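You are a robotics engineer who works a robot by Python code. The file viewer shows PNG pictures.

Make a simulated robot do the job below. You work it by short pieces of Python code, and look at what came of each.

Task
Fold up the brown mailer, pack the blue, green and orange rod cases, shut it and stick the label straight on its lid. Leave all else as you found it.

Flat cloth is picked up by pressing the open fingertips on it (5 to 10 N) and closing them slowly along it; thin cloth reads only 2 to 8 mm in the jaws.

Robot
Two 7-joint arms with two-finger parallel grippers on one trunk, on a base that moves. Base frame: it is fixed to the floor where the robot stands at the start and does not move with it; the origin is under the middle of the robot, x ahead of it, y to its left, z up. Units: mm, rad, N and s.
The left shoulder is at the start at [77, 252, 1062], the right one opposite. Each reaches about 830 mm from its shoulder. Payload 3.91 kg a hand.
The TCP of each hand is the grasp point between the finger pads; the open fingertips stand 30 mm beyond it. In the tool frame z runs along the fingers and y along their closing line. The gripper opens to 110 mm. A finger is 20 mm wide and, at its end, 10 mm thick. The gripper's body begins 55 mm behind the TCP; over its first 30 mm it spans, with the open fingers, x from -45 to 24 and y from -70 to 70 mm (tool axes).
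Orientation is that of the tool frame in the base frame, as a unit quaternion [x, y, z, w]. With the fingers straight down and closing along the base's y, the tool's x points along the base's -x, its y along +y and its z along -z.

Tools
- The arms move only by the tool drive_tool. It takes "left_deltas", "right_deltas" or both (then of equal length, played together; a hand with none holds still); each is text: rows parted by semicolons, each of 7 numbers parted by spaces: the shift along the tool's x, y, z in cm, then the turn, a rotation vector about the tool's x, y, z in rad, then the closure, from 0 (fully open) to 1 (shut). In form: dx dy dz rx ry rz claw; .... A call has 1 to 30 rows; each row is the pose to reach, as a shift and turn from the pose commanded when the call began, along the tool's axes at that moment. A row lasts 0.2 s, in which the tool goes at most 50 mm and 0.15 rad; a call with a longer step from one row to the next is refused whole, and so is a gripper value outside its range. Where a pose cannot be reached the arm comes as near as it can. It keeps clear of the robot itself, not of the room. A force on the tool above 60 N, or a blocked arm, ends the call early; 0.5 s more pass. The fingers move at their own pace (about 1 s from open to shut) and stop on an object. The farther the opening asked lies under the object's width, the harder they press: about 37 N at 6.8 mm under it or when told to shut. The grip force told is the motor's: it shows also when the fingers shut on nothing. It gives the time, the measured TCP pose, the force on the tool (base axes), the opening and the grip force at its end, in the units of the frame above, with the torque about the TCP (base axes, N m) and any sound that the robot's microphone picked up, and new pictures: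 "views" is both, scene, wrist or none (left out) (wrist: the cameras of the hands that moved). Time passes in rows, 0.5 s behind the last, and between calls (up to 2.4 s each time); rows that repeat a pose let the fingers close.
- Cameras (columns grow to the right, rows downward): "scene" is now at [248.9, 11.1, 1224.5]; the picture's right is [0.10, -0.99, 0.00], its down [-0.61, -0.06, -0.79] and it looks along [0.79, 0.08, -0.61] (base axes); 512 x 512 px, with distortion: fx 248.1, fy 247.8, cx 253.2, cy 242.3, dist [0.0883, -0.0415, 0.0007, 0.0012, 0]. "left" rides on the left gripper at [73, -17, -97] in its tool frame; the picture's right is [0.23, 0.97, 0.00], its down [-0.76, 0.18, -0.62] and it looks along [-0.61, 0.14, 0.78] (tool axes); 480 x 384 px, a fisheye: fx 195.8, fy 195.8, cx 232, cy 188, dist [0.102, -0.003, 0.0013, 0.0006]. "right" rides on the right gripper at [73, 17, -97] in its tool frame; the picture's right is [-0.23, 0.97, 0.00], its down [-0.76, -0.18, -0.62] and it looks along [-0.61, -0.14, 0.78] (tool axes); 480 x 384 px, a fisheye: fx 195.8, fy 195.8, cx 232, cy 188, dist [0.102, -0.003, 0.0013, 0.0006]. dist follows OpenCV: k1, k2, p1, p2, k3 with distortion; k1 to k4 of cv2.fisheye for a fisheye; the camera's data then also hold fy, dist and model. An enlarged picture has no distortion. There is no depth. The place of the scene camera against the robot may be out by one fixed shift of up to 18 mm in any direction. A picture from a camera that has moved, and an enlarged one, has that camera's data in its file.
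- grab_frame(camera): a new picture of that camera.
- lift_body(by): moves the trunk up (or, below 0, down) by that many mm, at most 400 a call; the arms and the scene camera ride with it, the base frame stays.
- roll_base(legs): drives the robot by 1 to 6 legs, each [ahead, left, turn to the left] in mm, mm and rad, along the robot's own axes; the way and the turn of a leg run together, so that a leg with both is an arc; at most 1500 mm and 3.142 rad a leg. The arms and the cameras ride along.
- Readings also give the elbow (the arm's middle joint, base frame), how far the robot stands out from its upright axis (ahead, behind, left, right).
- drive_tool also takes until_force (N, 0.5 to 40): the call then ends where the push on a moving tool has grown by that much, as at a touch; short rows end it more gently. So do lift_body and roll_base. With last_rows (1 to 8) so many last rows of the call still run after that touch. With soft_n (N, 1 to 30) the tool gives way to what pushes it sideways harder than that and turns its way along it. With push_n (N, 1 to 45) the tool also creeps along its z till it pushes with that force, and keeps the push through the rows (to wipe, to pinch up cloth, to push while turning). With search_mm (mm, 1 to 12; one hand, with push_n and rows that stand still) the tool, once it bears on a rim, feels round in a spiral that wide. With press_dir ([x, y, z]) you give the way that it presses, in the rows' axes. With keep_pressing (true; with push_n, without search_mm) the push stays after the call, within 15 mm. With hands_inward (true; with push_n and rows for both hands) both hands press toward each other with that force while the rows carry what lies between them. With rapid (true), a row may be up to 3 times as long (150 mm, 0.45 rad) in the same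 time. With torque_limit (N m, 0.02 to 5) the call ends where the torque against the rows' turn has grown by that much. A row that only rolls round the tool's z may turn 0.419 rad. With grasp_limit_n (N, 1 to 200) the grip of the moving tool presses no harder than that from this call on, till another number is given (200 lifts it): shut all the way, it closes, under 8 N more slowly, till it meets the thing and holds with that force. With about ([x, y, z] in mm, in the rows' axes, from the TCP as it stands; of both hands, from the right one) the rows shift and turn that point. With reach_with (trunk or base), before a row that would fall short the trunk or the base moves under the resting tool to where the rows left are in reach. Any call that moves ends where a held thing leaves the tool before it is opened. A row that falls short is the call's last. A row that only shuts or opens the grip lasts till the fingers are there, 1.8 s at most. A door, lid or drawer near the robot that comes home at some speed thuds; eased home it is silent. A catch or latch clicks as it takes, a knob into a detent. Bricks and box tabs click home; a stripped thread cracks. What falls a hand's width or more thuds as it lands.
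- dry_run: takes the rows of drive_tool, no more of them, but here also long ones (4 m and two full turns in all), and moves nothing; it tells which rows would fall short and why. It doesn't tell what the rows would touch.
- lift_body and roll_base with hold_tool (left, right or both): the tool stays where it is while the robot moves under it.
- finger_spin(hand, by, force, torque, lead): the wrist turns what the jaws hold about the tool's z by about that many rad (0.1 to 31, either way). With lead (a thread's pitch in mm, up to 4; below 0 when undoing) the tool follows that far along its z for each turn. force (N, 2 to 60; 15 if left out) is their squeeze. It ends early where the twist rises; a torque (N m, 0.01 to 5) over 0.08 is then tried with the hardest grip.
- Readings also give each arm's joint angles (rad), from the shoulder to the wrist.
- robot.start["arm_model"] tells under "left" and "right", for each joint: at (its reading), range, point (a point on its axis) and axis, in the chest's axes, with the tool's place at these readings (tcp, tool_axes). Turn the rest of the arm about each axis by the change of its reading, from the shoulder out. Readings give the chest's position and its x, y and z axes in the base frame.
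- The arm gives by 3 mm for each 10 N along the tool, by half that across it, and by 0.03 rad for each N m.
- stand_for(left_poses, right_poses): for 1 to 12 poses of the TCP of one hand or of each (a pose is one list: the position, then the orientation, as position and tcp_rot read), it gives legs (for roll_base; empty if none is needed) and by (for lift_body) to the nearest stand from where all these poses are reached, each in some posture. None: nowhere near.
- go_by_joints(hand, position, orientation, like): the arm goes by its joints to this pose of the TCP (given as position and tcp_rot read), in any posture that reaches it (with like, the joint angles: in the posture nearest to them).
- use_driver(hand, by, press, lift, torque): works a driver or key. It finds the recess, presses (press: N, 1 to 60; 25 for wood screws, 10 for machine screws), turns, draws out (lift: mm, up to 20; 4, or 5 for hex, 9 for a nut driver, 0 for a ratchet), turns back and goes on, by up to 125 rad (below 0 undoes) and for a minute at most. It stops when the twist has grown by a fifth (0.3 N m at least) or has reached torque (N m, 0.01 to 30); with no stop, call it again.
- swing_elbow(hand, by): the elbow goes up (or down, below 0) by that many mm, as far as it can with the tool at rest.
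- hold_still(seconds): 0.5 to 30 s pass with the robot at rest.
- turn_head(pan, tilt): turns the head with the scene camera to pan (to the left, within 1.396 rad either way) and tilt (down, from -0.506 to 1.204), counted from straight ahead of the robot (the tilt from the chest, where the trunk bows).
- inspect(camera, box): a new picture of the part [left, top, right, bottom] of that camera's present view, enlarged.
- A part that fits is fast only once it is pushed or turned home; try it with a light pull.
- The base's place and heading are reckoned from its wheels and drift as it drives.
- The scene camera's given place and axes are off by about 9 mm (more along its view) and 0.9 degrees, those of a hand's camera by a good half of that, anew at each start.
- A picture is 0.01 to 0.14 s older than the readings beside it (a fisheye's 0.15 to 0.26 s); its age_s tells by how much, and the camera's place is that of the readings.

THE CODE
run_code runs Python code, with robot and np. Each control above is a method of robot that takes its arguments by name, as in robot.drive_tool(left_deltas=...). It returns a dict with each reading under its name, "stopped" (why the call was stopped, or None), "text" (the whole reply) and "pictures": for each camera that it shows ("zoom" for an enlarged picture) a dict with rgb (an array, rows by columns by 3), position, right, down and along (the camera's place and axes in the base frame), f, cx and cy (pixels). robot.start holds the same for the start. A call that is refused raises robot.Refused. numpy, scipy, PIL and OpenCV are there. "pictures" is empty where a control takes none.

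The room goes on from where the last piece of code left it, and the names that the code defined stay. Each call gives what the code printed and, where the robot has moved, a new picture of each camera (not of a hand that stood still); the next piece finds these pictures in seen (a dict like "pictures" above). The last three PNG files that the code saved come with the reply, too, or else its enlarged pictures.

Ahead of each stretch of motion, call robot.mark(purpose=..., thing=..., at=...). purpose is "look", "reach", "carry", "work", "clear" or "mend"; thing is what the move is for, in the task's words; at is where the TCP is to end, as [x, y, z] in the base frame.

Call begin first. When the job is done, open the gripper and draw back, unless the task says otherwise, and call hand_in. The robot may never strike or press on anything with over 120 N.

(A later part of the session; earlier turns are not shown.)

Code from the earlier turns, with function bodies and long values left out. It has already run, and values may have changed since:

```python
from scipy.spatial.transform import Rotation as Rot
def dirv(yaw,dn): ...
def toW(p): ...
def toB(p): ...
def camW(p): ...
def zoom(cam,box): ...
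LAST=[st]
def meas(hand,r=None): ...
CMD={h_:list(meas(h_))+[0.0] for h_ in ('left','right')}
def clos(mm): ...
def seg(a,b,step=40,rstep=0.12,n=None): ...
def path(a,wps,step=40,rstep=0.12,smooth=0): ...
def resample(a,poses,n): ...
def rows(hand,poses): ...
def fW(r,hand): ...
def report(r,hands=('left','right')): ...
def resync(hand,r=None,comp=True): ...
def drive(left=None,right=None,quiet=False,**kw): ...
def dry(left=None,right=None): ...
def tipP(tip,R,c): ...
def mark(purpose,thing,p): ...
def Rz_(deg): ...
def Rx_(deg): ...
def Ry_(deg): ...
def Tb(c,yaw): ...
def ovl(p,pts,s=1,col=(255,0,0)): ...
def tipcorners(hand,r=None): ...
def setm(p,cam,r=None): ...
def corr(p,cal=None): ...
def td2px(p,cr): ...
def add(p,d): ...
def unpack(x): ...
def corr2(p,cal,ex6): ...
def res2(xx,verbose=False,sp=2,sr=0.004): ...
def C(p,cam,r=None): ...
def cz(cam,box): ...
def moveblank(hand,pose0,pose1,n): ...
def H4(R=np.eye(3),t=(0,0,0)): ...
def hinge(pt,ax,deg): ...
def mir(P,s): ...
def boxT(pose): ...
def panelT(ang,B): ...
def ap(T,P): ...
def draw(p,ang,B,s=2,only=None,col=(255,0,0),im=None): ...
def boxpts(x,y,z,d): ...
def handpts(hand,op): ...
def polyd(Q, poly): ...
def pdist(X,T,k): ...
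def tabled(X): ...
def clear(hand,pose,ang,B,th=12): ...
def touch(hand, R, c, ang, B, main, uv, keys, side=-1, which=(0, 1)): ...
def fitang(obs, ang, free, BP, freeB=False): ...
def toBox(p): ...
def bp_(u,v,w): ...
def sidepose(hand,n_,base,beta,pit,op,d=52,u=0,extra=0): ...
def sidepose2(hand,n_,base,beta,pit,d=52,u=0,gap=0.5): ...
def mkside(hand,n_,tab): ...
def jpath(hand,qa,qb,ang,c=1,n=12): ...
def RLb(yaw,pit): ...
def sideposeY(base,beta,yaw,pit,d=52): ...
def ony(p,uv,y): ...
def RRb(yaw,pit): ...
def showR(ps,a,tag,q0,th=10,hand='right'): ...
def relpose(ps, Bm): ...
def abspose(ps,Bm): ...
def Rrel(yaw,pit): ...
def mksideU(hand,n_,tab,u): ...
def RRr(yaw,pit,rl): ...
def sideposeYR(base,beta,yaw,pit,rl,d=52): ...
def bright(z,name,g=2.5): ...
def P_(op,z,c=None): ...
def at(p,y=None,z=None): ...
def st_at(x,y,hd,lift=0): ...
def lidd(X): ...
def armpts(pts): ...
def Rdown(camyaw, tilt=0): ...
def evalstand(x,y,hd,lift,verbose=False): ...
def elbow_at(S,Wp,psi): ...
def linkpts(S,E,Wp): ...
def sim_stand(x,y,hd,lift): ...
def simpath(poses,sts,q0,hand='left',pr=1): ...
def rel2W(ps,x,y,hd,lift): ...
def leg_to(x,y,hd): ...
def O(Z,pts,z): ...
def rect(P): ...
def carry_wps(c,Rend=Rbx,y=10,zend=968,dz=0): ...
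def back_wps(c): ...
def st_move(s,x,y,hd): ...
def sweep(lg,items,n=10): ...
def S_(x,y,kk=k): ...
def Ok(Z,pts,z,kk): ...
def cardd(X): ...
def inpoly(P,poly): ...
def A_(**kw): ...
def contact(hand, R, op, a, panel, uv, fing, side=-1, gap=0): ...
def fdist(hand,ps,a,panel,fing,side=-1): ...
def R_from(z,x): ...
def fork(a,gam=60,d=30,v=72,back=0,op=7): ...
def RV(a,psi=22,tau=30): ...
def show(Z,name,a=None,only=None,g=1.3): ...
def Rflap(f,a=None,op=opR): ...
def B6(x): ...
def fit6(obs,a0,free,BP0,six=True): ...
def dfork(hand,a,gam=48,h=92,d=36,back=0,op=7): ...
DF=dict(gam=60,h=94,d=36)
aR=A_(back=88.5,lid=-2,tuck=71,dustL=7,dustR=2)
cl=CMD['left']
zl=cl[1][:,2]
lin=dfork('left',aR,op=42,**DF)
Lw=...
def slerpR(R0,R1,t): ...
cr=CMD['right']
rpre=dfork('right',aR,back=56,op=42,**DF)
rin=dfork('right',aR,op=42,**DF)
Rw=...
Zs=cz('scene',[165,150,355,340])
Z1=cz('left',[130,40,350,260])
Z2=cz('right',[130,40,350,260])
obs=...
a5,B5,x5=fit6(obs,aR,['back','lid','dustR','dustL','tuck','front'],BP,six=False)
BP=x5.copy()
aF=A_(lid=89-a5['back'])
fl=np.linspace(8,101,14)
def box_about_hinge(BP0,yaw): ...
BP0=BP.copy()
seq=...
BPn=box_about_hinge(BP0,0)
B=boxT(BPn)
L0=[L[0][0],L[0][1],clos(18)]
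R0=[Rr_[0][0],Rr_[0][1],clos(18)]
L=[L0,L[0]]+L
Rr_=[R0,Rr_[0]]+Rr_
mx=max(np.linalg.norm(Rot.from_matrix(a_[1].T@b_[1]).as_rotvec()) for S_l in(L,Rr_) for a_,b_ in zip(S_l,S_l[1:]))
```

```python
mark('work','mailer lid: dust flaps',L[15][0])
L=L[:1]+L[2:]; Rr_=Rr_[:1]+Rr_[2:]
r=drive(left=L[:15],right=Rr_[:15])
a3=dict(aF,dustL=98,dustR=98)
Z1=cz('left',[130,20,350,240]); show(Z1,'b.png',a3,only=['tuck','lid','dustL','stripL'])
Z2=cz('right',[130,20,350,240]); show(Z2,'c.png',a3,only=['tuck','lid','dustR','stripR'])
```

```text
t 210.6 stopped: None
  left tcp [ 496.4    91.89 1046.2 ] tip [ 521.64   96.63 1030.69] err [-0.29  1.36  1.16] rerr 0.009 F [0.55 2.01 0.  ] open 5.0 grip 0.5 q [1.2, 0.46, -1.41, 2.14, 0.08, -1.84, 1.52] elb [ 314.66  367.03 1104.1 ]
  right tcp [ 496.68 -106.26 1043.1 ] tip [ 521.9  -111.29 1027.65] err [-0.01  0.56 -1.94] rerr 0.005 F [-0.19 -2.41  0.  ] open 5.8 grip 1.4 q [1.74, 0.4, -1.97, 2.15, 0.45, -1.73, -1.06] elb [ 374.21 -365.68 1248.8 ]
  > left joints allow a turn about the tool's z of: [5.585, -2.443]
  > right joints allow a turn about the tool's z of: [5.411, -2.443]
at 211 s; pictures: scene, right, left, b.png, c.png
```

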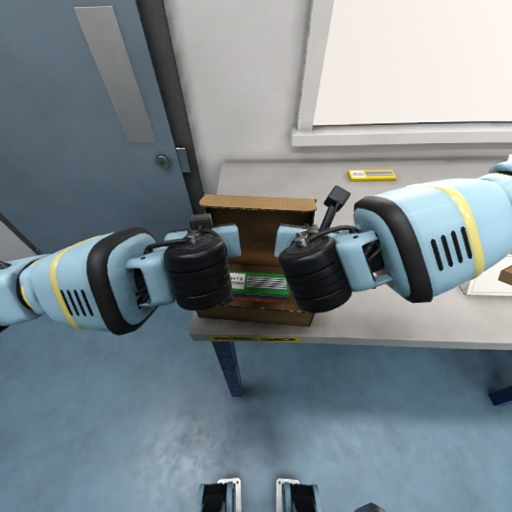

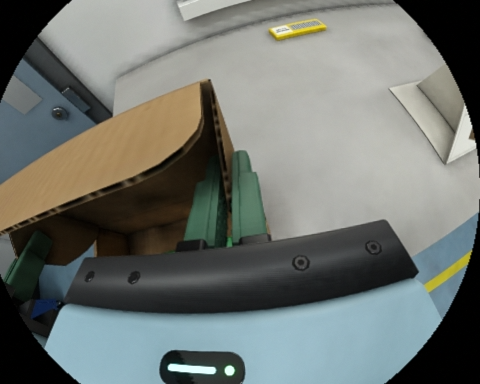

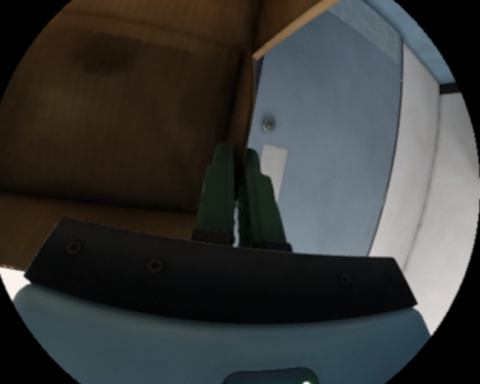

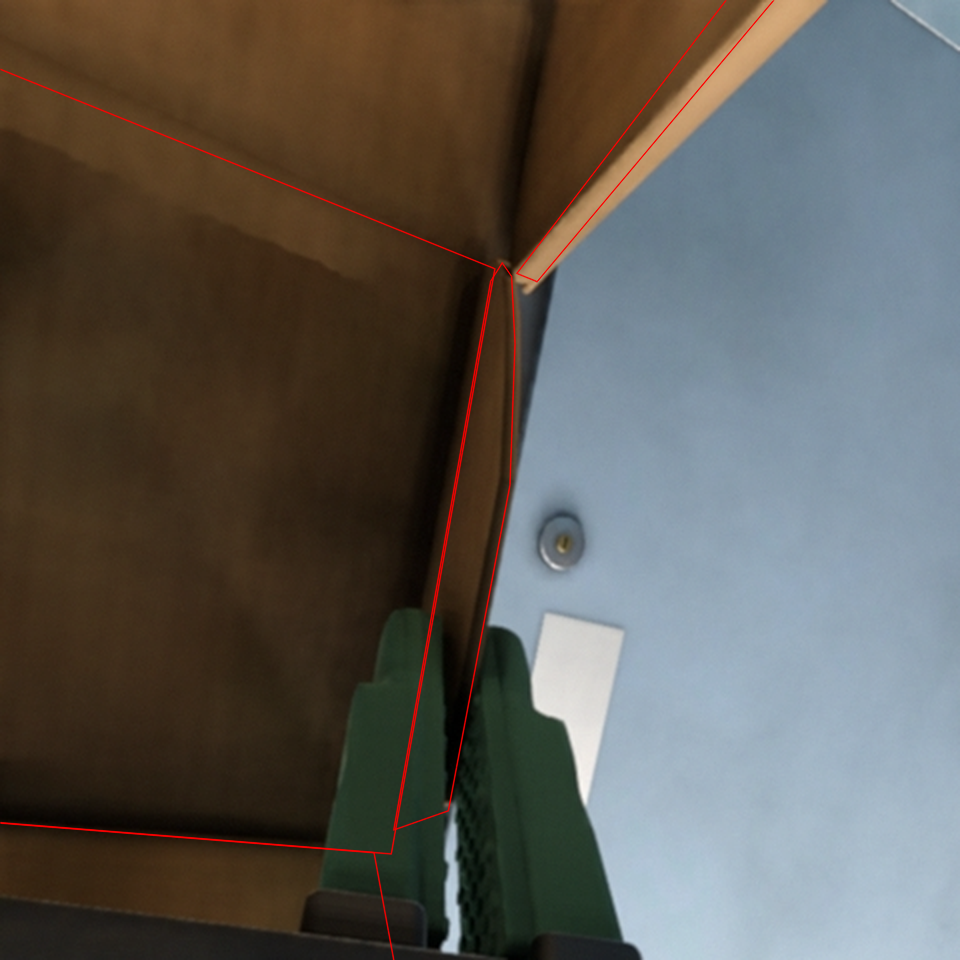

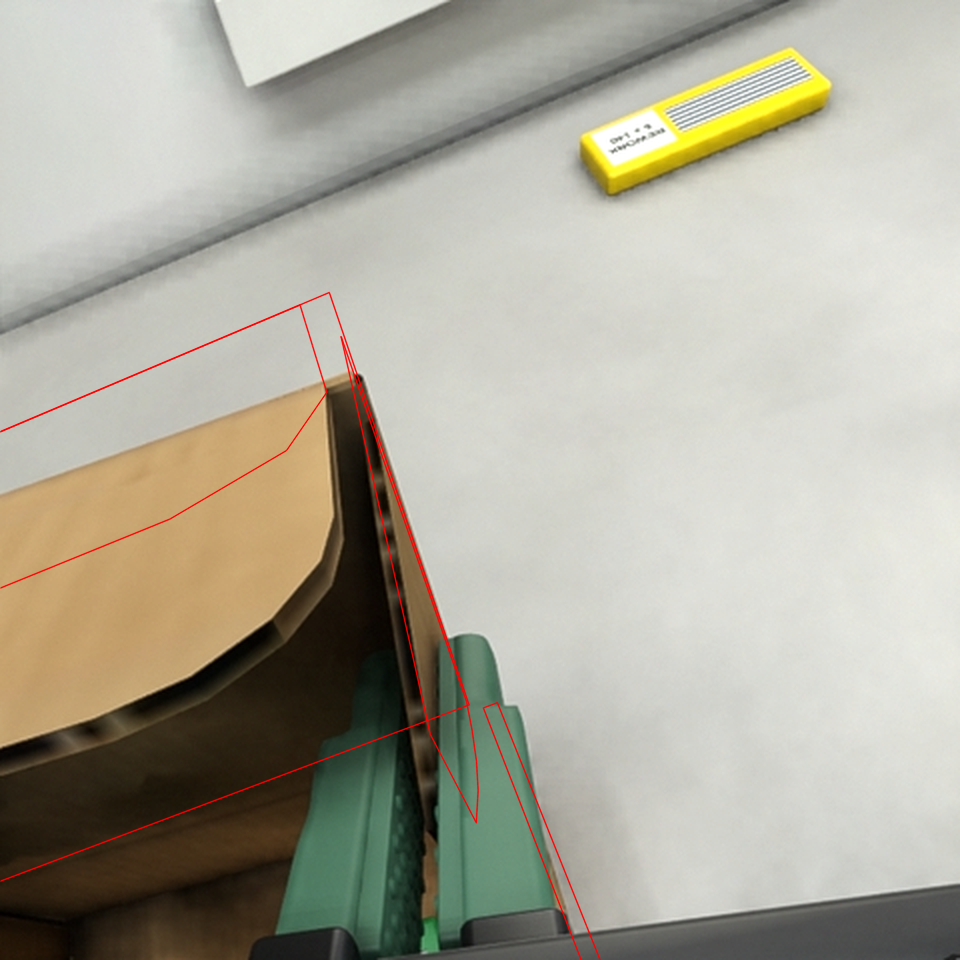

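```python
BP=BPn.copy(); ang=dict(aF); ang['tuck']=69; ang['back']=89.6; ang['lid']=0
def lidang(th,**kw): a=A_(**kw); a['lid']=180-a['back']-th; return a
def Lor(ph,gam=60): return dfork('left',A_(dustL=ph,lid=0),gam=gam)[1]
def flt(d,ex): return {k_:x for k_,x in d.items() if not(k_[0]=='f' and k_.split(':')[1] in ex)}
for ph in(30,38,45):
    out=[]
    for th,f in((89,53),(89,75),(89,98),(60,98),(45,98),(32,98)):
        a=lidang(th,dustL=f,dustR=f); ps=contact('left',Lor(ph),5,a,'dustL',(151+106,110.5+40),2)
        out.append(flt(clear('left',ps,a,B,th=16),['dustL']))
    print(ph,out, fdist('left',ps,a,'dustL',2))
for ph in(45,60,75):
    out=[]
    for th,ft,d in((32,69,48),(32,90,48),(32,110,48),(26,108,38),(21,104,27)):
        a=lidang(th,dustL=88,dustR=92,tuck=ft); ps=contact('left',Lor(ph),5,a,'tuck',(302+d,-25),2)
        out.append(flt(clear('left',ps,a,B,th=14),['tuck']))
    print(ph,out)
for th in(89,60,45,32,26,21):
    a=lidang(th,dustL=98,dustR=98); ps=contact('right',RV(a),44,a,'dustR',(151+108,-110.5-38),1); print(th,ps[0].round(),ps[1][:,2].round(2),flt(clear('right',ps,a,B,th=14),['dustR']))
```

```text
30 [{}, {}, {}, {}, {}, {'f+:efL': 16, 'f+:sideL': 10, 'f+:stripL': 10, 'f+:inL': 12, 'f-:efL': 15, 'f-:sideL': 10, 'f-:stripL': 10, 'f-:inL': 10}] [268.6 149.   -1.5]
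38 [{}, {}, {}, {}, {}, {'f+:efL': 16, 'f+:sideL': 10, 'f+:stripL': 10, 'f+:inL': 12, 'f-:efL': 15, 'f-:sideL': 10, 'f-:stripL': 10, 'f-:inL': 10}] [267.3 148.3  -1.5]
45 [{}, {}, {}, {}, {}, {'f+:sideL': 10, 'f+:stripL': 10, 'f+:inL': 13, 'f-:efL': 15, 'f-:sideL': 10, 'f-:stripL': 10, 'f-:inL': 10}] [266.1 147.7  -1.5]
45 [{}, {}, {}, {}, {'f+:lid': 13}]
60 [{}, {}, {}, {}, {}]
75 [{}, {}, {}, {}, {}]
89 [ 545. -129. 1069.] [-0.17  0.46 -0.87] {'f+:lid': 2, 'f+:tuck': 10}
60 [ 481. -129. 1047.] [ 0.27  0.46 -0.84] {'f+:lid': 2, 'f+:tuck': 10}
45 [ 455. -129. 1024.] [ 0.48  0.46 -0.74] {'f+:lid': 2, 'f+:tuck': 10}
32 [ 438. -129.  999.] [ 0.64  0.46 -0.62] {'f+:lid': 2, 'f+:tuck': 10}
26 [ 431. -129.  986.] [ 0.7   0.46 -0.55] {'f+:lid': 2, 'f+:tuck': 10, 'f-:efR': 10, 'f-:sideR': 5, 'f-:stripR': 5, 'f-:inR': 5}
21 [ 428. -129.  975.] [ 0.74  0.46 -0.49] {'f+:lid': 2, 'f+:tuck': 10, 'f-:efR': 0, 'f-:sideR': -1, 'f-:stripR': -1, 'f-:inR': -1}
at 211 s; pictures: none, as the robot has not moved
```

```python
fsL=np.linspace(101,49,8)[1:]; fsR=np.linspace(101,54,8)[1:]; ops=[5,5,5,9,12,14,16]
L=[dfork('left',A_(dustL=f,lid=-0.6),op=o_,**DF) for f,o_ in zip(fsL,ops)]
Rr_=[dfork('right',A_(dustR=f,lid=-0.6),op=o_,**DF) for f,o_ in zip(fsR,ops)]
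L+=[dfork('left',A_(dustL=49),op=16,back=b_,**DF) for b_ in(22,46)]
Rr_+=[dfork('right',A_(dustR=54),op=18,back=b_,**DF) for b_ in(24,52)]
dry(left=L,right=Rr_)
mark('clear','mailer lid: dust flaps',L[-1][0])
r=drive(left=L,right=Rr_)
a3=A_(dustL=53,dustR=53)
Zs=cz('scene',[165,150,355,340]); show(Zs,'a.png',a3)
Z1=cz('left',[130,20,350,240]); show(Z1,'b.png',a3,only=['tuck','lid','dustL','stripL'])
Z2=cz('right',[130,20,350,240]); show(Z2,'c.png',a3,only=['tuck','lid','dustR','stripR'])
```

```text
DRY: every row is in reach
t 211.2 stopped: stopped in row 1 (left hand): the held thing left the tool; the commanded pose is now the measured one
  left tcp [ 498.04   92.06 1046.2 ] tip [ 523.27   96.88 1030.69] err [ 18.28 -77.09 -21.33] rerr 0.902 F [-0.03  0.95  0.5 ] open 5.0 grip 0.6 q [1.19, 0.46, -1.41, 2.14, 0.07, -1.84, 1.52] elb [ 315.5   365.31 1102.9 ]
  right tcp [ 496.69 -106.58 1043.2 ] tip [ 521.92 -111.49 1027.73] err [ 26.64  74.97 -27.4 ] rerr 0.820 F [ 0.92 -1.37  0.1 ] open 5.4 grip 0.2 q [1.74, 0.4, -1.97, 2.15, 0.45, -1.73, -1.06] elb [ 372.91 -363.28 1250.7 ]
  > left joints allow a turn about the tool's z of: [5.585, -2.443]
  > right joints allow a turn about the tool's z of: [5.411, -2.443]
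  > stopped in row 1 (left hand): the held thing left the tool; the commanded pose is now the measured one
at 211 s; pictures: scene, a.png, b.png, c.png
```

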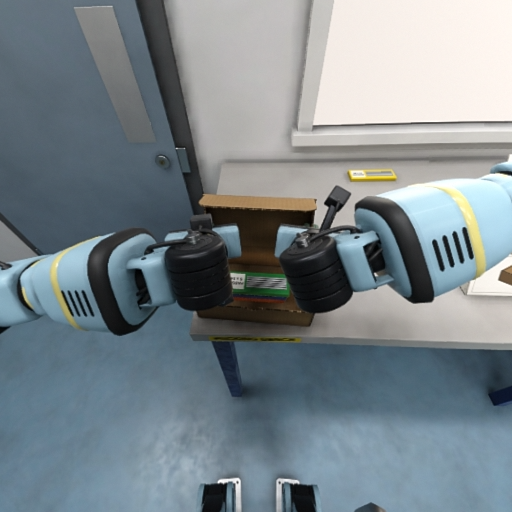

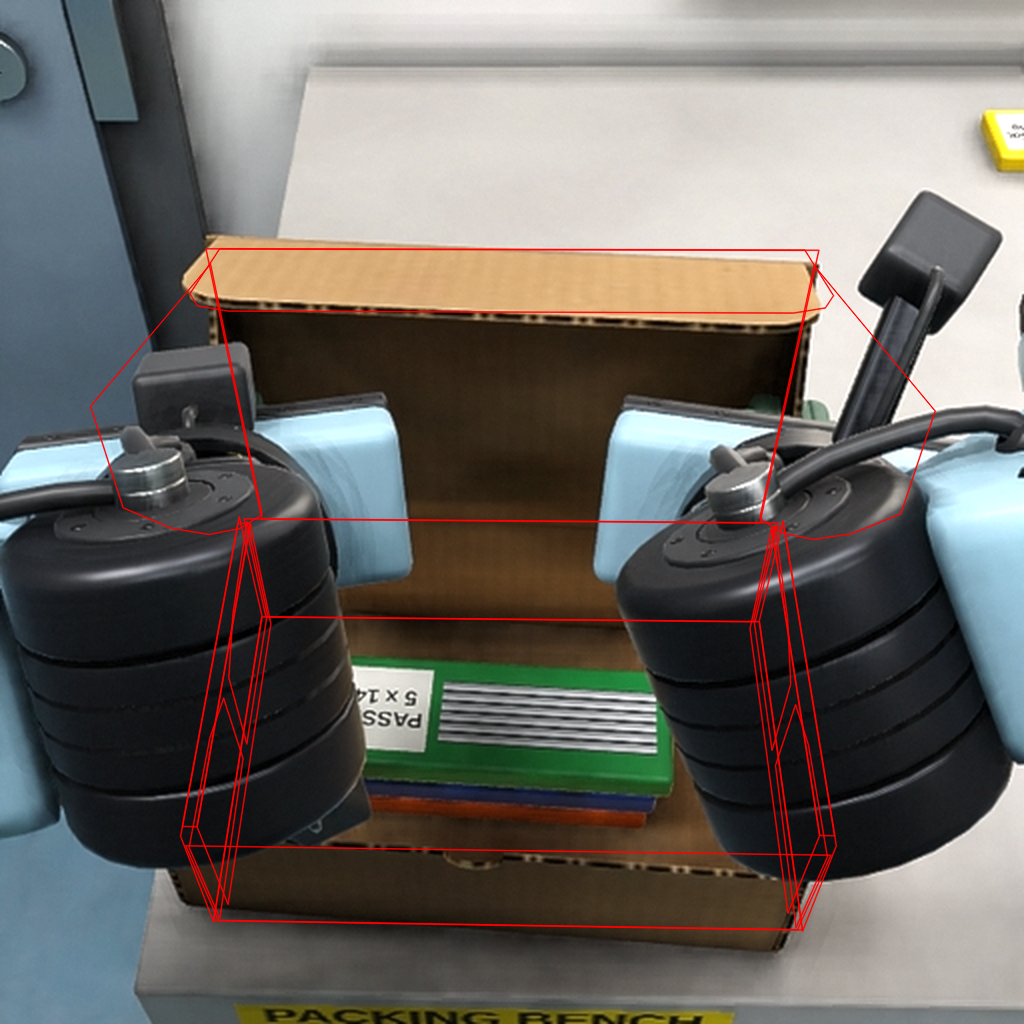

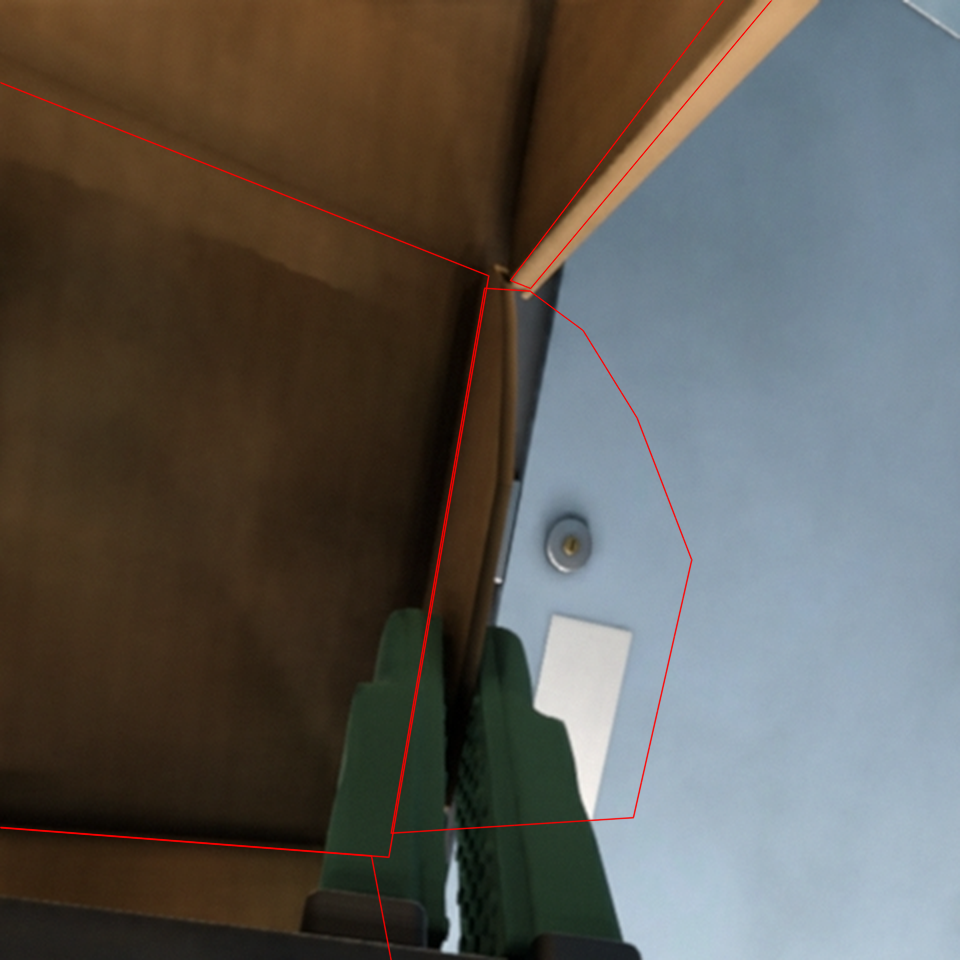

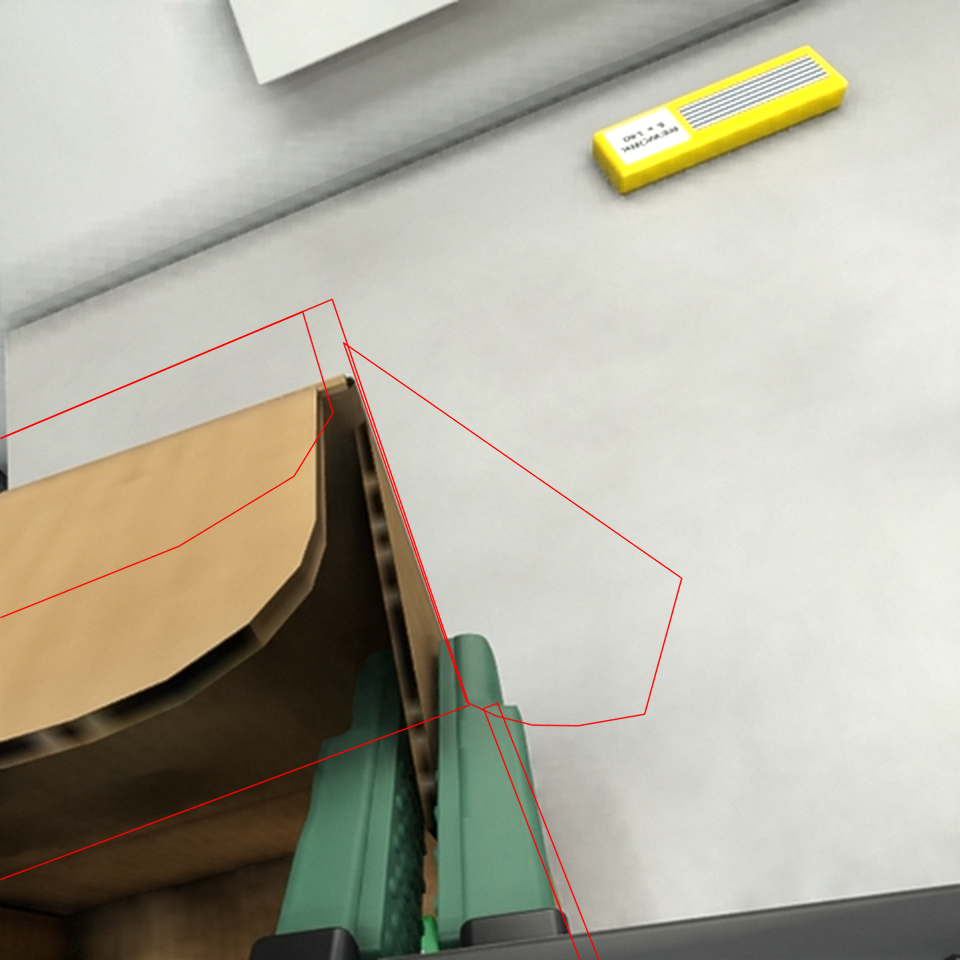

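```python
obs=[(Zs,'floor',(-79,122.5),S_(187,905,2)),(Zs,'floor',(-79,-122.5),S_(783,951,2)),
     (Zs,'lid',(302,-111),S_(817,265,2)),(Zs,'lid',(302,111),S_(208,239,2)),(Zs,'front',(-150.5,0),S_(474,851,2)),
     (Zs,'tuck',(369,-90),S_(786,327,2)),(Zs,'tuck',(369,90),S_(218,305,2))]
a5,B5,x5=fit6(obs,ang,['lid','tuck'],BP,six=False)
BP=x5.copy(); B=boxT(BP); ang['lid']=a5['lid']
for hd in('left','right'):
    kf='dustL' if hd=='left' else 'dustR'
    print(hd,CMD[hd][0],[ (f,(dfork(hd,A_(**{kf:f}),**DF)[0]-CMD[hd][0]).round(1).tolist(),round(np.linalg.norm(Rot.from_matrix(dfork(hd,A_(**{kf:f}),**DF)[1].T@CMD[hd][1]).as_rotvec()),3)) for f in(97,105)])
```

```text
{'lid': 0.4, 'tuck': 69.0} [477.1   -3.04  -3.6 ] res [ 0.4  0.4 -0.2  0.2  1.6 -0.2 -0.3 -0.1  1.8 -0.4 -2.1  0.8 -0.6 -1. ]
left [ 498.04   92.06 1046.2 ] [(97, [2.0, 6.6, -2.2], np.float64(0.128)), (105, [3.1, -2.0, -2.2], np.float64(0.024))]
right [ 496.69 -106.58 1043.2 ] [(97, [-9.6, -0.2, 0.8], np.float64(0.019)), (105, [-7.4, 8.1, 0.8], np.float64(0.134))]
at 211 s; pictures: none, as the robot has not moved
```

```python
fsL=np.linspace(104.6,52,8)[1:]; fsR=np.linspace(97.4,52,8)[1:]; ops=[10,10,10,10,14,14,18]
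L=[dfork('left',A_(dustL=f),op=o_,**DF) for f,o_ in zip(fsL,ops)]
Rr_=[dfork('right',A_(dustR=f),op=o_,back=-b_,**DF) for f,o_,b_ in zip(fsR,ops,[8,7,6,4,2,0,0])]
L+=[dfork('left',A_(dustL=52),op=18,back=b_,**DF) for b_ in(22,46)]
Rr_+=[dfork('right',A_(dustR=52),op=18,back=b_,**DF) for b_ in(24,52)]
mark('clear','mailer lid: dust flaps',L[-1][0])
r=drive(left=L,right=Rr_)
a3=A_(dustL=55,dustR=50)
Zs=cz('scene',[165,150,355,340]); show(Zs,'a.png',a3)
Z1=cz('left',[130,20,350,240]); show(Z1,'b.png',a3,only=['tuck','lid','dustL','stripL'])
Z2=cz('right',[130,20,350,240]); show(Z2,'c.png',a3,only=['tuck','lid','dustR','stripR'])
```

```text
t 214.1 stopped: None
  left tcp [ 483.99  167.82 1067.6 ] tip [ 503.37  150.63 1052.47] err [-1.81 -2.12  0.58] rerr 0.006 F [ 0.48 -0.15  0.5 ] open 18.0 grip 0.1 q [1.45, 1.15, -1.59, 2.25, 0.64, -0.52, 0.8] elb [ 197.64  533.34 1210.6 ]
  right tcp [ 458.32 -176.3  1069.6 ] tip [ 479.84 -161.77 1054.58] err [-1.45  2.38 -0.43] rerr 0.006 F [1.38 0.61 1.3 ] open 18.2 grip 0.1 q [1.93, 1.09, -2.17, 2.42, 0.16, -0.71, -1.64] elb [ 234.09 -541.81 1275.2 ]
  > left joints allow a turn about the tool's z of: [4.887, -3.491]
  > right joints allow a turn about the tool's z of: [6.283, -1.745]
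at 214 s; pictures: scene, right, left, a.png, b.png, c.png
```

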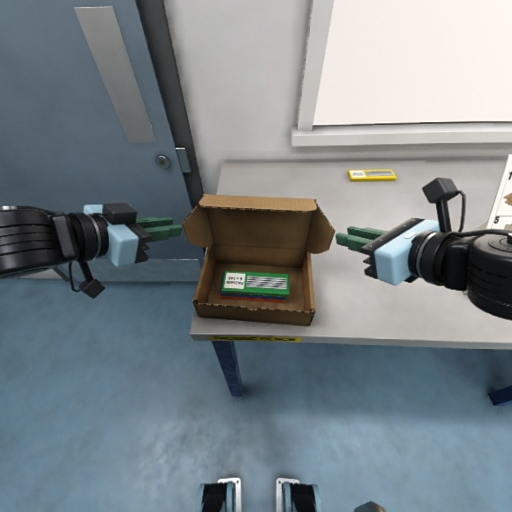

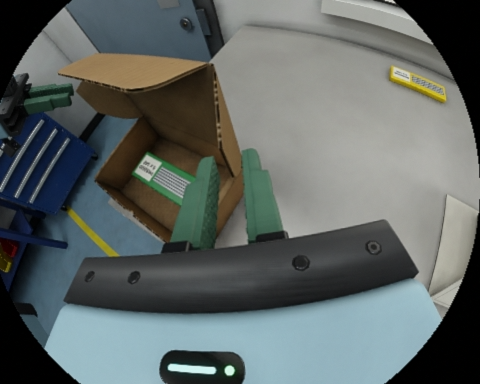

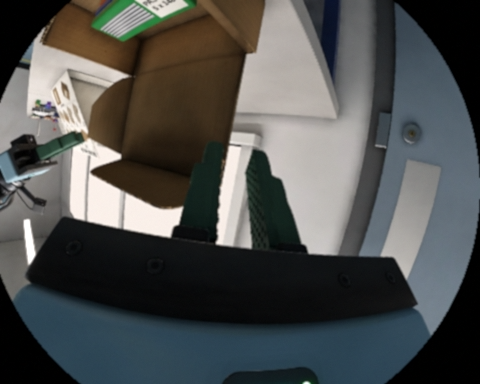

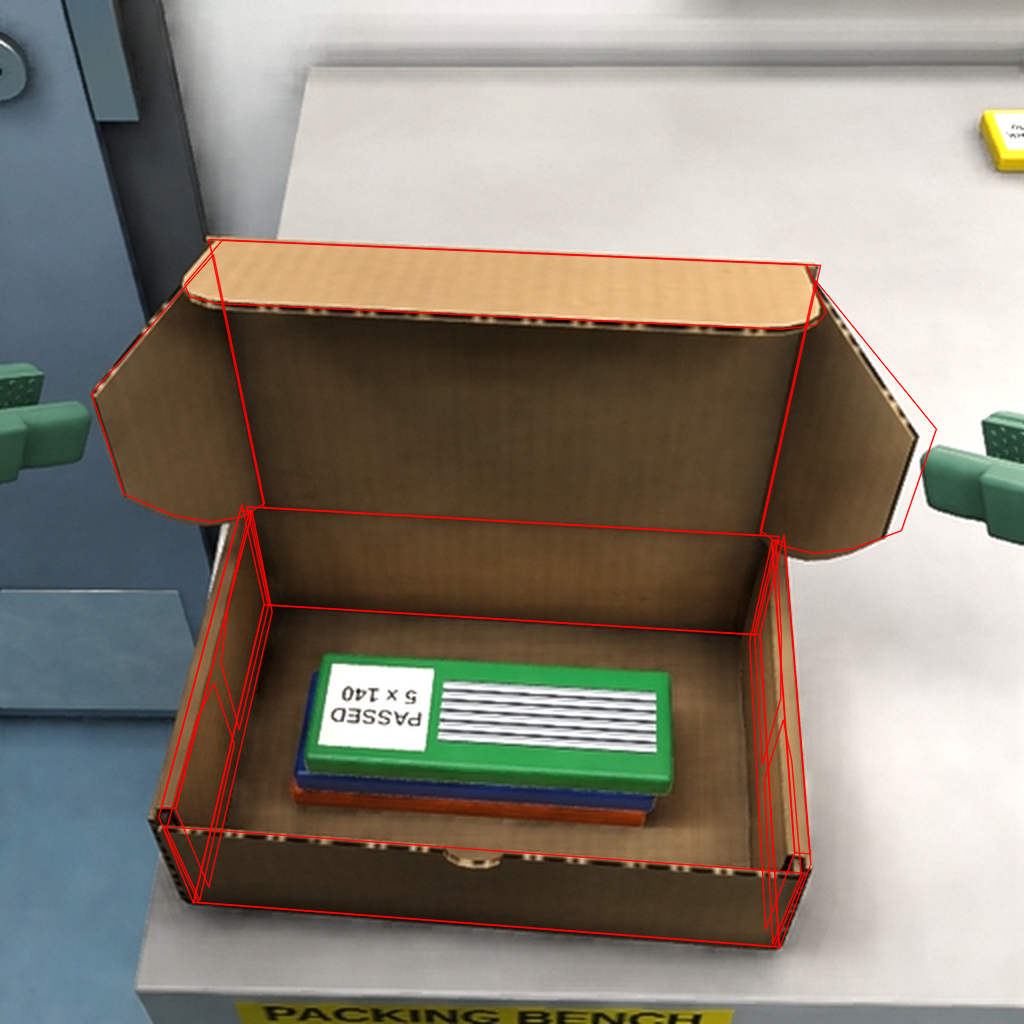

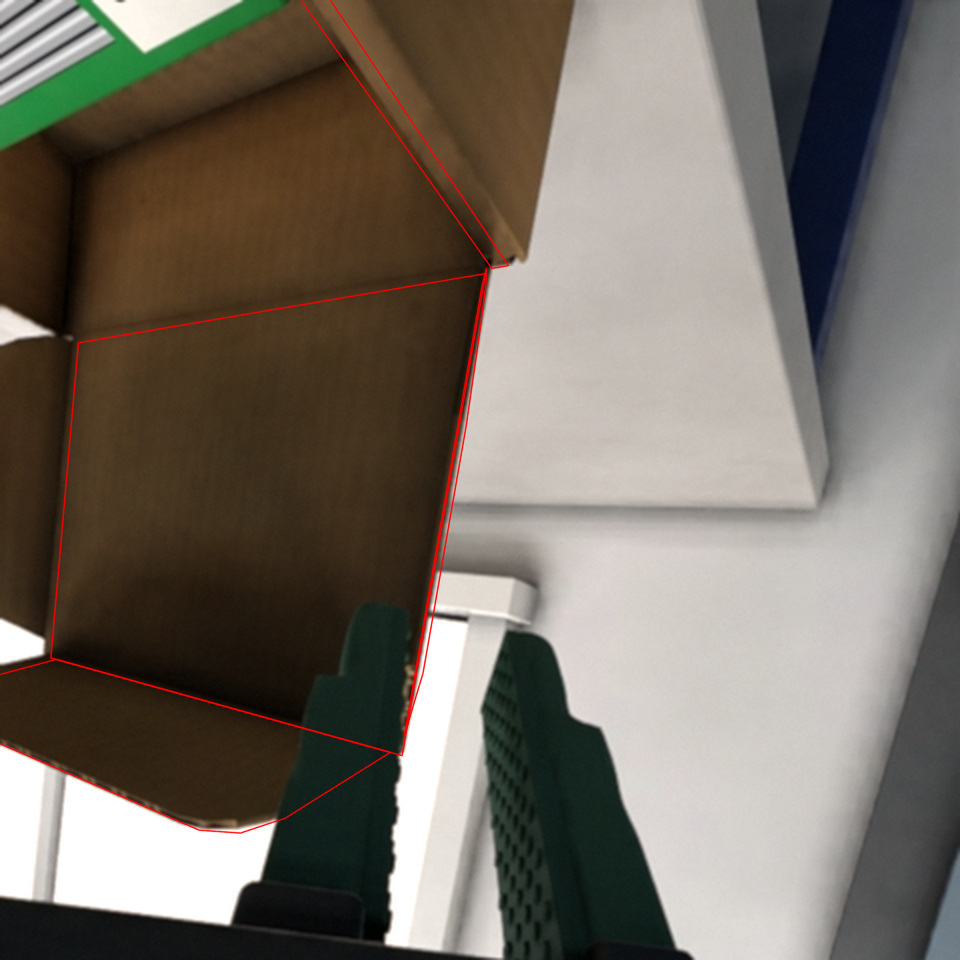

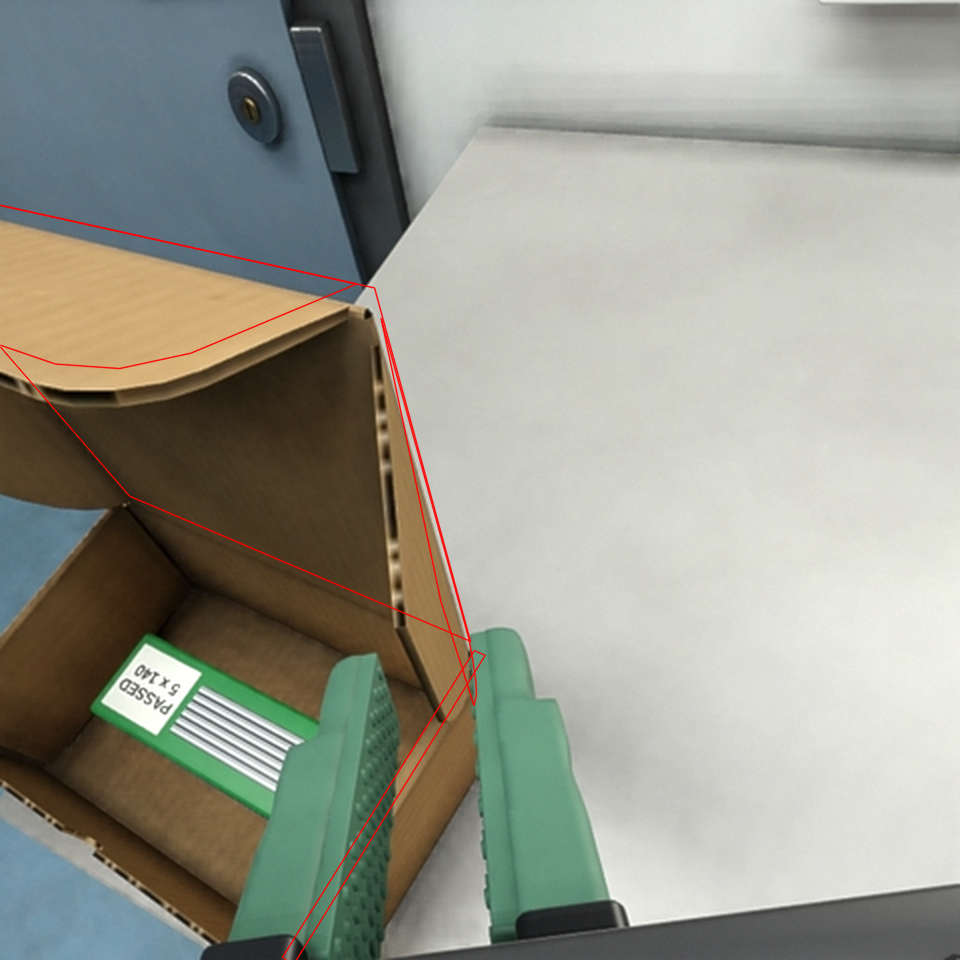

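```python
BP=BP+[0,1.7,0]; B=boxT(BP); ang['dustL']=55; ang['dustR']=57
RLp=Lor(48); opR=44
def Lflap(a,gap=0): return contact('left',RLp,5,a,'dustL',(151+106,110.5+40),2,gap=gap)
def Rflap(a,gap=0): return contact('right',RV(a),opR,a,'dustR',(151+108,-110.5-38),1,gap=gap)
l0=Lflap(ang,gap=4); r0=Rflap(ang,gap=4)
cl=CMD['left']; cr=CMD['right']
zl=RLp[:,2]
L=path(cl,[[l0[0]-36*zl+[3,4,0],RLp,clos(8)],l0],step=14)
Rw=[[np.array([505,-200,1085.]),slerpR(cr[1],r0[1],0.45),clos(30)],[r0[0]+[0,-28,16],slerpR(cr[1],r0[1],0.9),clos(opR)],r0]
Rr_=path(cr,Rw,step=24,rstep=0.145,smooth=1)
print(len(L),len(Rr_))
for ps in L: print('L',ps[0].round(),clear('left',ps,ang,B,th=10))
for ps in Rr_: print('R',ps[0].round(),clear('right',ps,ang,B,th=12))
o=simpath(Rr_,LAST[0],LAST[0]['right_joint angles'],hand='right',pr=1)
```

```text
6 12
L [ 493.  177. 1069.] {'f-:dustL': 7}
L [ 500.  183. 1072.] {'f-:dustL': 9}
L [ 507.  190. 1074.] {}
L [ 513.  181. 1068.] {}
L [ 519.  173. 1062.] {'f-:dustL': 9}
L [ 526.  164. 1056.] {'f-:dustL': 4}
R [ 469. -183. 1073.] {'f-:dustR': 12}
R [ 478. -187. 1076.] {'f-:dustR': 11}
R [ 487. -191. 1079.] {}
R [ 496. -196. 1082.] {}
R [ 505. -198. 1084.] {}
R [ 515. -196. 1085.] {}
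R [ 524. -193. 1085.] {}
R [ 534. -189. 1085.] {}
R [ 543. -186. 1085.] {}
R [ 550. -179. 1083.] {}
R [ 553. -168. 1077.] {}
R [ 553. -154. 1069.] {'f-:dustR': 4}
0 [ 469. -183. 1073.] [ 1.6   1.19 -1.74  2.35  0.55 -0.61 -2.2 ] err 0 card 334 lid 233 elb [ 210. -557. 1232.]
1 [ 478. -187. 1076.] [ 1.81  1.17 -1.93  2.27  0.8  -0.49 -2.45] err 0 card 318 lid 233 elb [ 215. -555. 1259.]
2 [ 487. -191. 1079.] [ 2.06  1.11 -2.18  2.19  1.14 -0.36 -2.77] err 0 card 299 lid 234 elb [ 224. -547. 1295.]
3 [ 496. -196. 1082.] [ 2.37  0.92 -2.57  2.13  1.44 -0.14 -3.  ] err 6 card 289 lid 233 elb [ 244. -514. 1365.]
4 [ 505. -198. 1084.] [ 2.36  0.87 -2.57  2.12  1.4  -0.14 -3.  ] err 21 card 294 lid 224 elb [ 255. -502. 1372.]
5 [ 515. -196. 1085.] [ 2.35  0.8  -2.57  2.11  1.36 -0.14 -3.  ] err 35 card 299 lid 212 elb [ 268. -487. 1379.]
6 [ 524. -193. 1085.] [ 2.34  0.74 -2.57  2.09  1.32 -0.14 -3.  ] err 48 card 306 lid 200 elb [ 281. -471. 1385.]
7 [ 534. -189. 1085.] [ 2.33  0.68 -2.57  2.08  1.27 -0.15 -3.  ] err 62 card 312 lid 187 elb [ 292. -455. 1389.]
8 [ 543. -186. 1085.] [ 2.32  0.63 -2.57  2.06  1.22 -0.15 -3.  ] err 75 card 319 lid 174 elb [ 302. -440. 1392.]
9 [ 550. -179. 1083.] [ 2.31  0.57 -2.57  2.05  1.17 -0.15 -3.  ] err 87 card 327 lid 160 elb [ 311. -424. 1394.]
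10 [ 553. -168. 1077.] [ 2.29  0.52 -2.57  2.04  1.15 -0.14 -3.  ] err 91 card 333 lid 148 elb [ 319. -410. 1395.]
11 [ 553. -154. 1069.] [ 2.28  0.47 -2.57  2.03  1.13 -0.14 -3.  ] err 93 card 341 lid 135 elb [ 327. -395. 1395.]
at 214 s; pictures: none, as the robot has not moved
```

```python
dry(right=Rr_)
Rm1=dfork('right',A_(dustR=18),gam=66)[1]; Rm2=dfork('right',A_(dustR=-5),gam=60)[1]
Rw=[[np.array([490,-200,1075.]),Rm1,clos(26)],[np.array([525,-205,1078.]),Rm2,clos(36)],[r0[0]+[0,-26,12],slerpR(Rm2,r0[1],0.8),clos(opR)],r0]
Rr2=path(cr,Rw,step=24,rstep=0.145,smooth=0)
o=simpath(Rr2,LAST[0],LAST[0]['right_joint angles'],hand='right',pr=1)
print([clear('right',ps,ang,B,th=12) for ps in Rr2]); dry(right=Rr2)
```

```text
DRY: right hand would fall short: row 4, 5, 6, 7, 8, 9, 10, 11, 12 (row 4: joint 3, 7 at its end (1 is at the shoulder); short by 4.0 mm and 0.035 rad; another posture of the arm reaches the last pose; with reach_with the robot looks for a place from which the rows are in reach)
0 [ 466. -183. 1071.] [ 1.52  1.21 -1.7   2.35  0.44 -0.54 -2.12] err 0 card 330 lid 235 elb [ 200. -561. 1224.]
1 [ 472. -187. 1072.] [ 1.69  1.22 -1.88  2.28  0.58 -0.33 -2.28] err 0 card 306 lid 235 elb [ 199. -563. 1243.]
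2 [ 478. -191. 1073.] [ 2.02  1.17 -2.26  2.19  0.61 -0.09 -2.29] err 0 card 280 lid 237 elb [ 210. -556. 1282.]
3 [ 484. -196. 1074.] [ 1.35  1.23 -1.47  2.1  -1.27  0.34 -0.58] err 0 card 254 lid 239 elb [ 189. -564. 1208.]
4 [ 490. -200. 1075.] [ 1.11  1.18 -1.16  1.99 -1.04  0.53 -0.89] err 0 card 228 lid 243 elb [ 189. -558. 1179.]
5 [ 502. -202. 1076.] [ 1.09  1.1  -1.07  1.86 -0.98  0.76 -1.02] err 0 card 203 lid 244 elb [ 208. -545. 1165.]
6 [ 513. -203. 1077.] [ 1.15  1.03 -1.08  1.73 -0.93  0.95 -1.13] err 0 card 180 lid 248 elb [ 231. -530. 1163.]
7 [ 525. -205. 1078.] [ 1.29  0.96 -1.21  1.58 -0.84  1.1  -1.26] err 0 card 161 lid 253 elb [ 257. -516. 1177.]
8 [ 532. -199. 1079.] [ 1.41  0.92 -1.32  1.54 -0.89  1.14 -1.24] err 0 card 173 lid 250 elb [ 275. -505. 1195.]
9 [ 539. -192. 1079.] [ 1.51  0.86 -1.4   1.5  -0.94  1.2  -1.23] err 0 card 189 lid 246 elb [ 292. -492. 1211.]
10 [ 546. -186. 1080.] [ 1.59  0.8  -1.48  1.46 -0.98  1.25 -1.23] err 0 card 205 lid 238 elb [ 308. -477. 1226.]
11 [ 553. -180. 1081.] [ 1.67  0.74 -1.55  1.41 -1.02  1.3  -1.24] err 0 card 222 lid 229 elb [ 323. -460. 1242.]
12 [ 553. -167. 1075.] [ 1.68  0.7  -1.57  1.4  -1.06  1.31 -1.22] err 0 card 235 lid 213 elb [ 332. -448. 1244.]
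13 [ 553. -154. 1069.] [ 1.69  0.65 -1.59  1.4  -1.1   1.32 -1.2 ] err 0 card 247 lid 198 elb [ 340. -435. 1247.]
[{}, {}, {}, {}, {}, {}, {}, {}, {}, {}, {}, {}, {}, {'f-:dustR': 4}]
DRY: every row is in reach
at 214 s; pictures: scene
```

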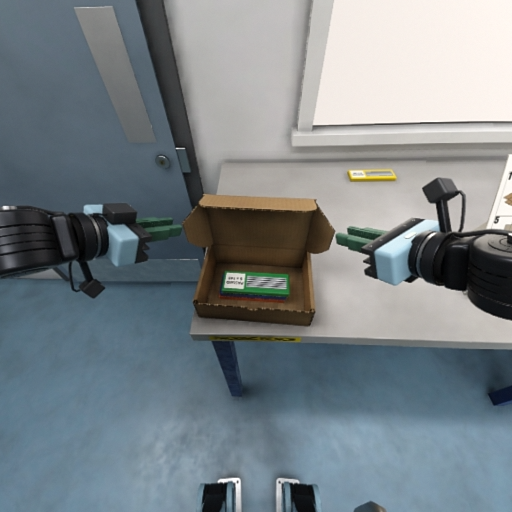

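```python
L=path(cl,[[l0[0]-38*zl+[3,4,0],RLp,clos(8)],l0],step=6.5)
print(len(L),len(Rr2))
mark('reach','mailer lid: dust flaps, from outside',r0[0])
r=drive(left=L,right=Rr2)
Zs=cz('scene',[165,150,355,340]); show(Zs,'a.png')
Z1=cz('left',[130,20,350,240]); show(Z1,'b.png',only=['tuck','lid','dustL','stripL'])
Z2=cz('right',[130,20,350,240]); show(Z2,'c.png',only=['tuck','lid','dustR','stripR'])
```

```text
11 14
t 218.0 stopped: None
  left tcp [ 524.2   162.02 1055.2 ] tip [ 542.19  143.32 1040.15] err [-1.45 -1.88 -0.94] rerr 0.006 F [-0.2  -0.92 -0.4 ] open 6.6 grip 0.0 q [1.53, 1.06, -1.68, 2.06, 0.86, -0.38, 0.58] elb [ 226.11  520.6  1216.  ]
  right tcp [ 553.88 -154.08 1069.3 ] tip [ 549.19 -139.95 1043.26] err [ 1.23 -0.17  0.32] rerr 0.004 F [0.63 0.02 0.7 ] open 44.5 grip 0.1 q [2.05, 0.55, -2.19, 1.39, -0.64, 1.07, -1.43] elb [ 344.72 -411.   1333.2 ]
  > left joints allow a turn about the tool's z of: [5.236, -3.665]
  > right joints allow a turn about the tool's z of: [4.712, -1.745]
at 218 s; pictures: scene, right, left, a.png, b.png, c.png
```

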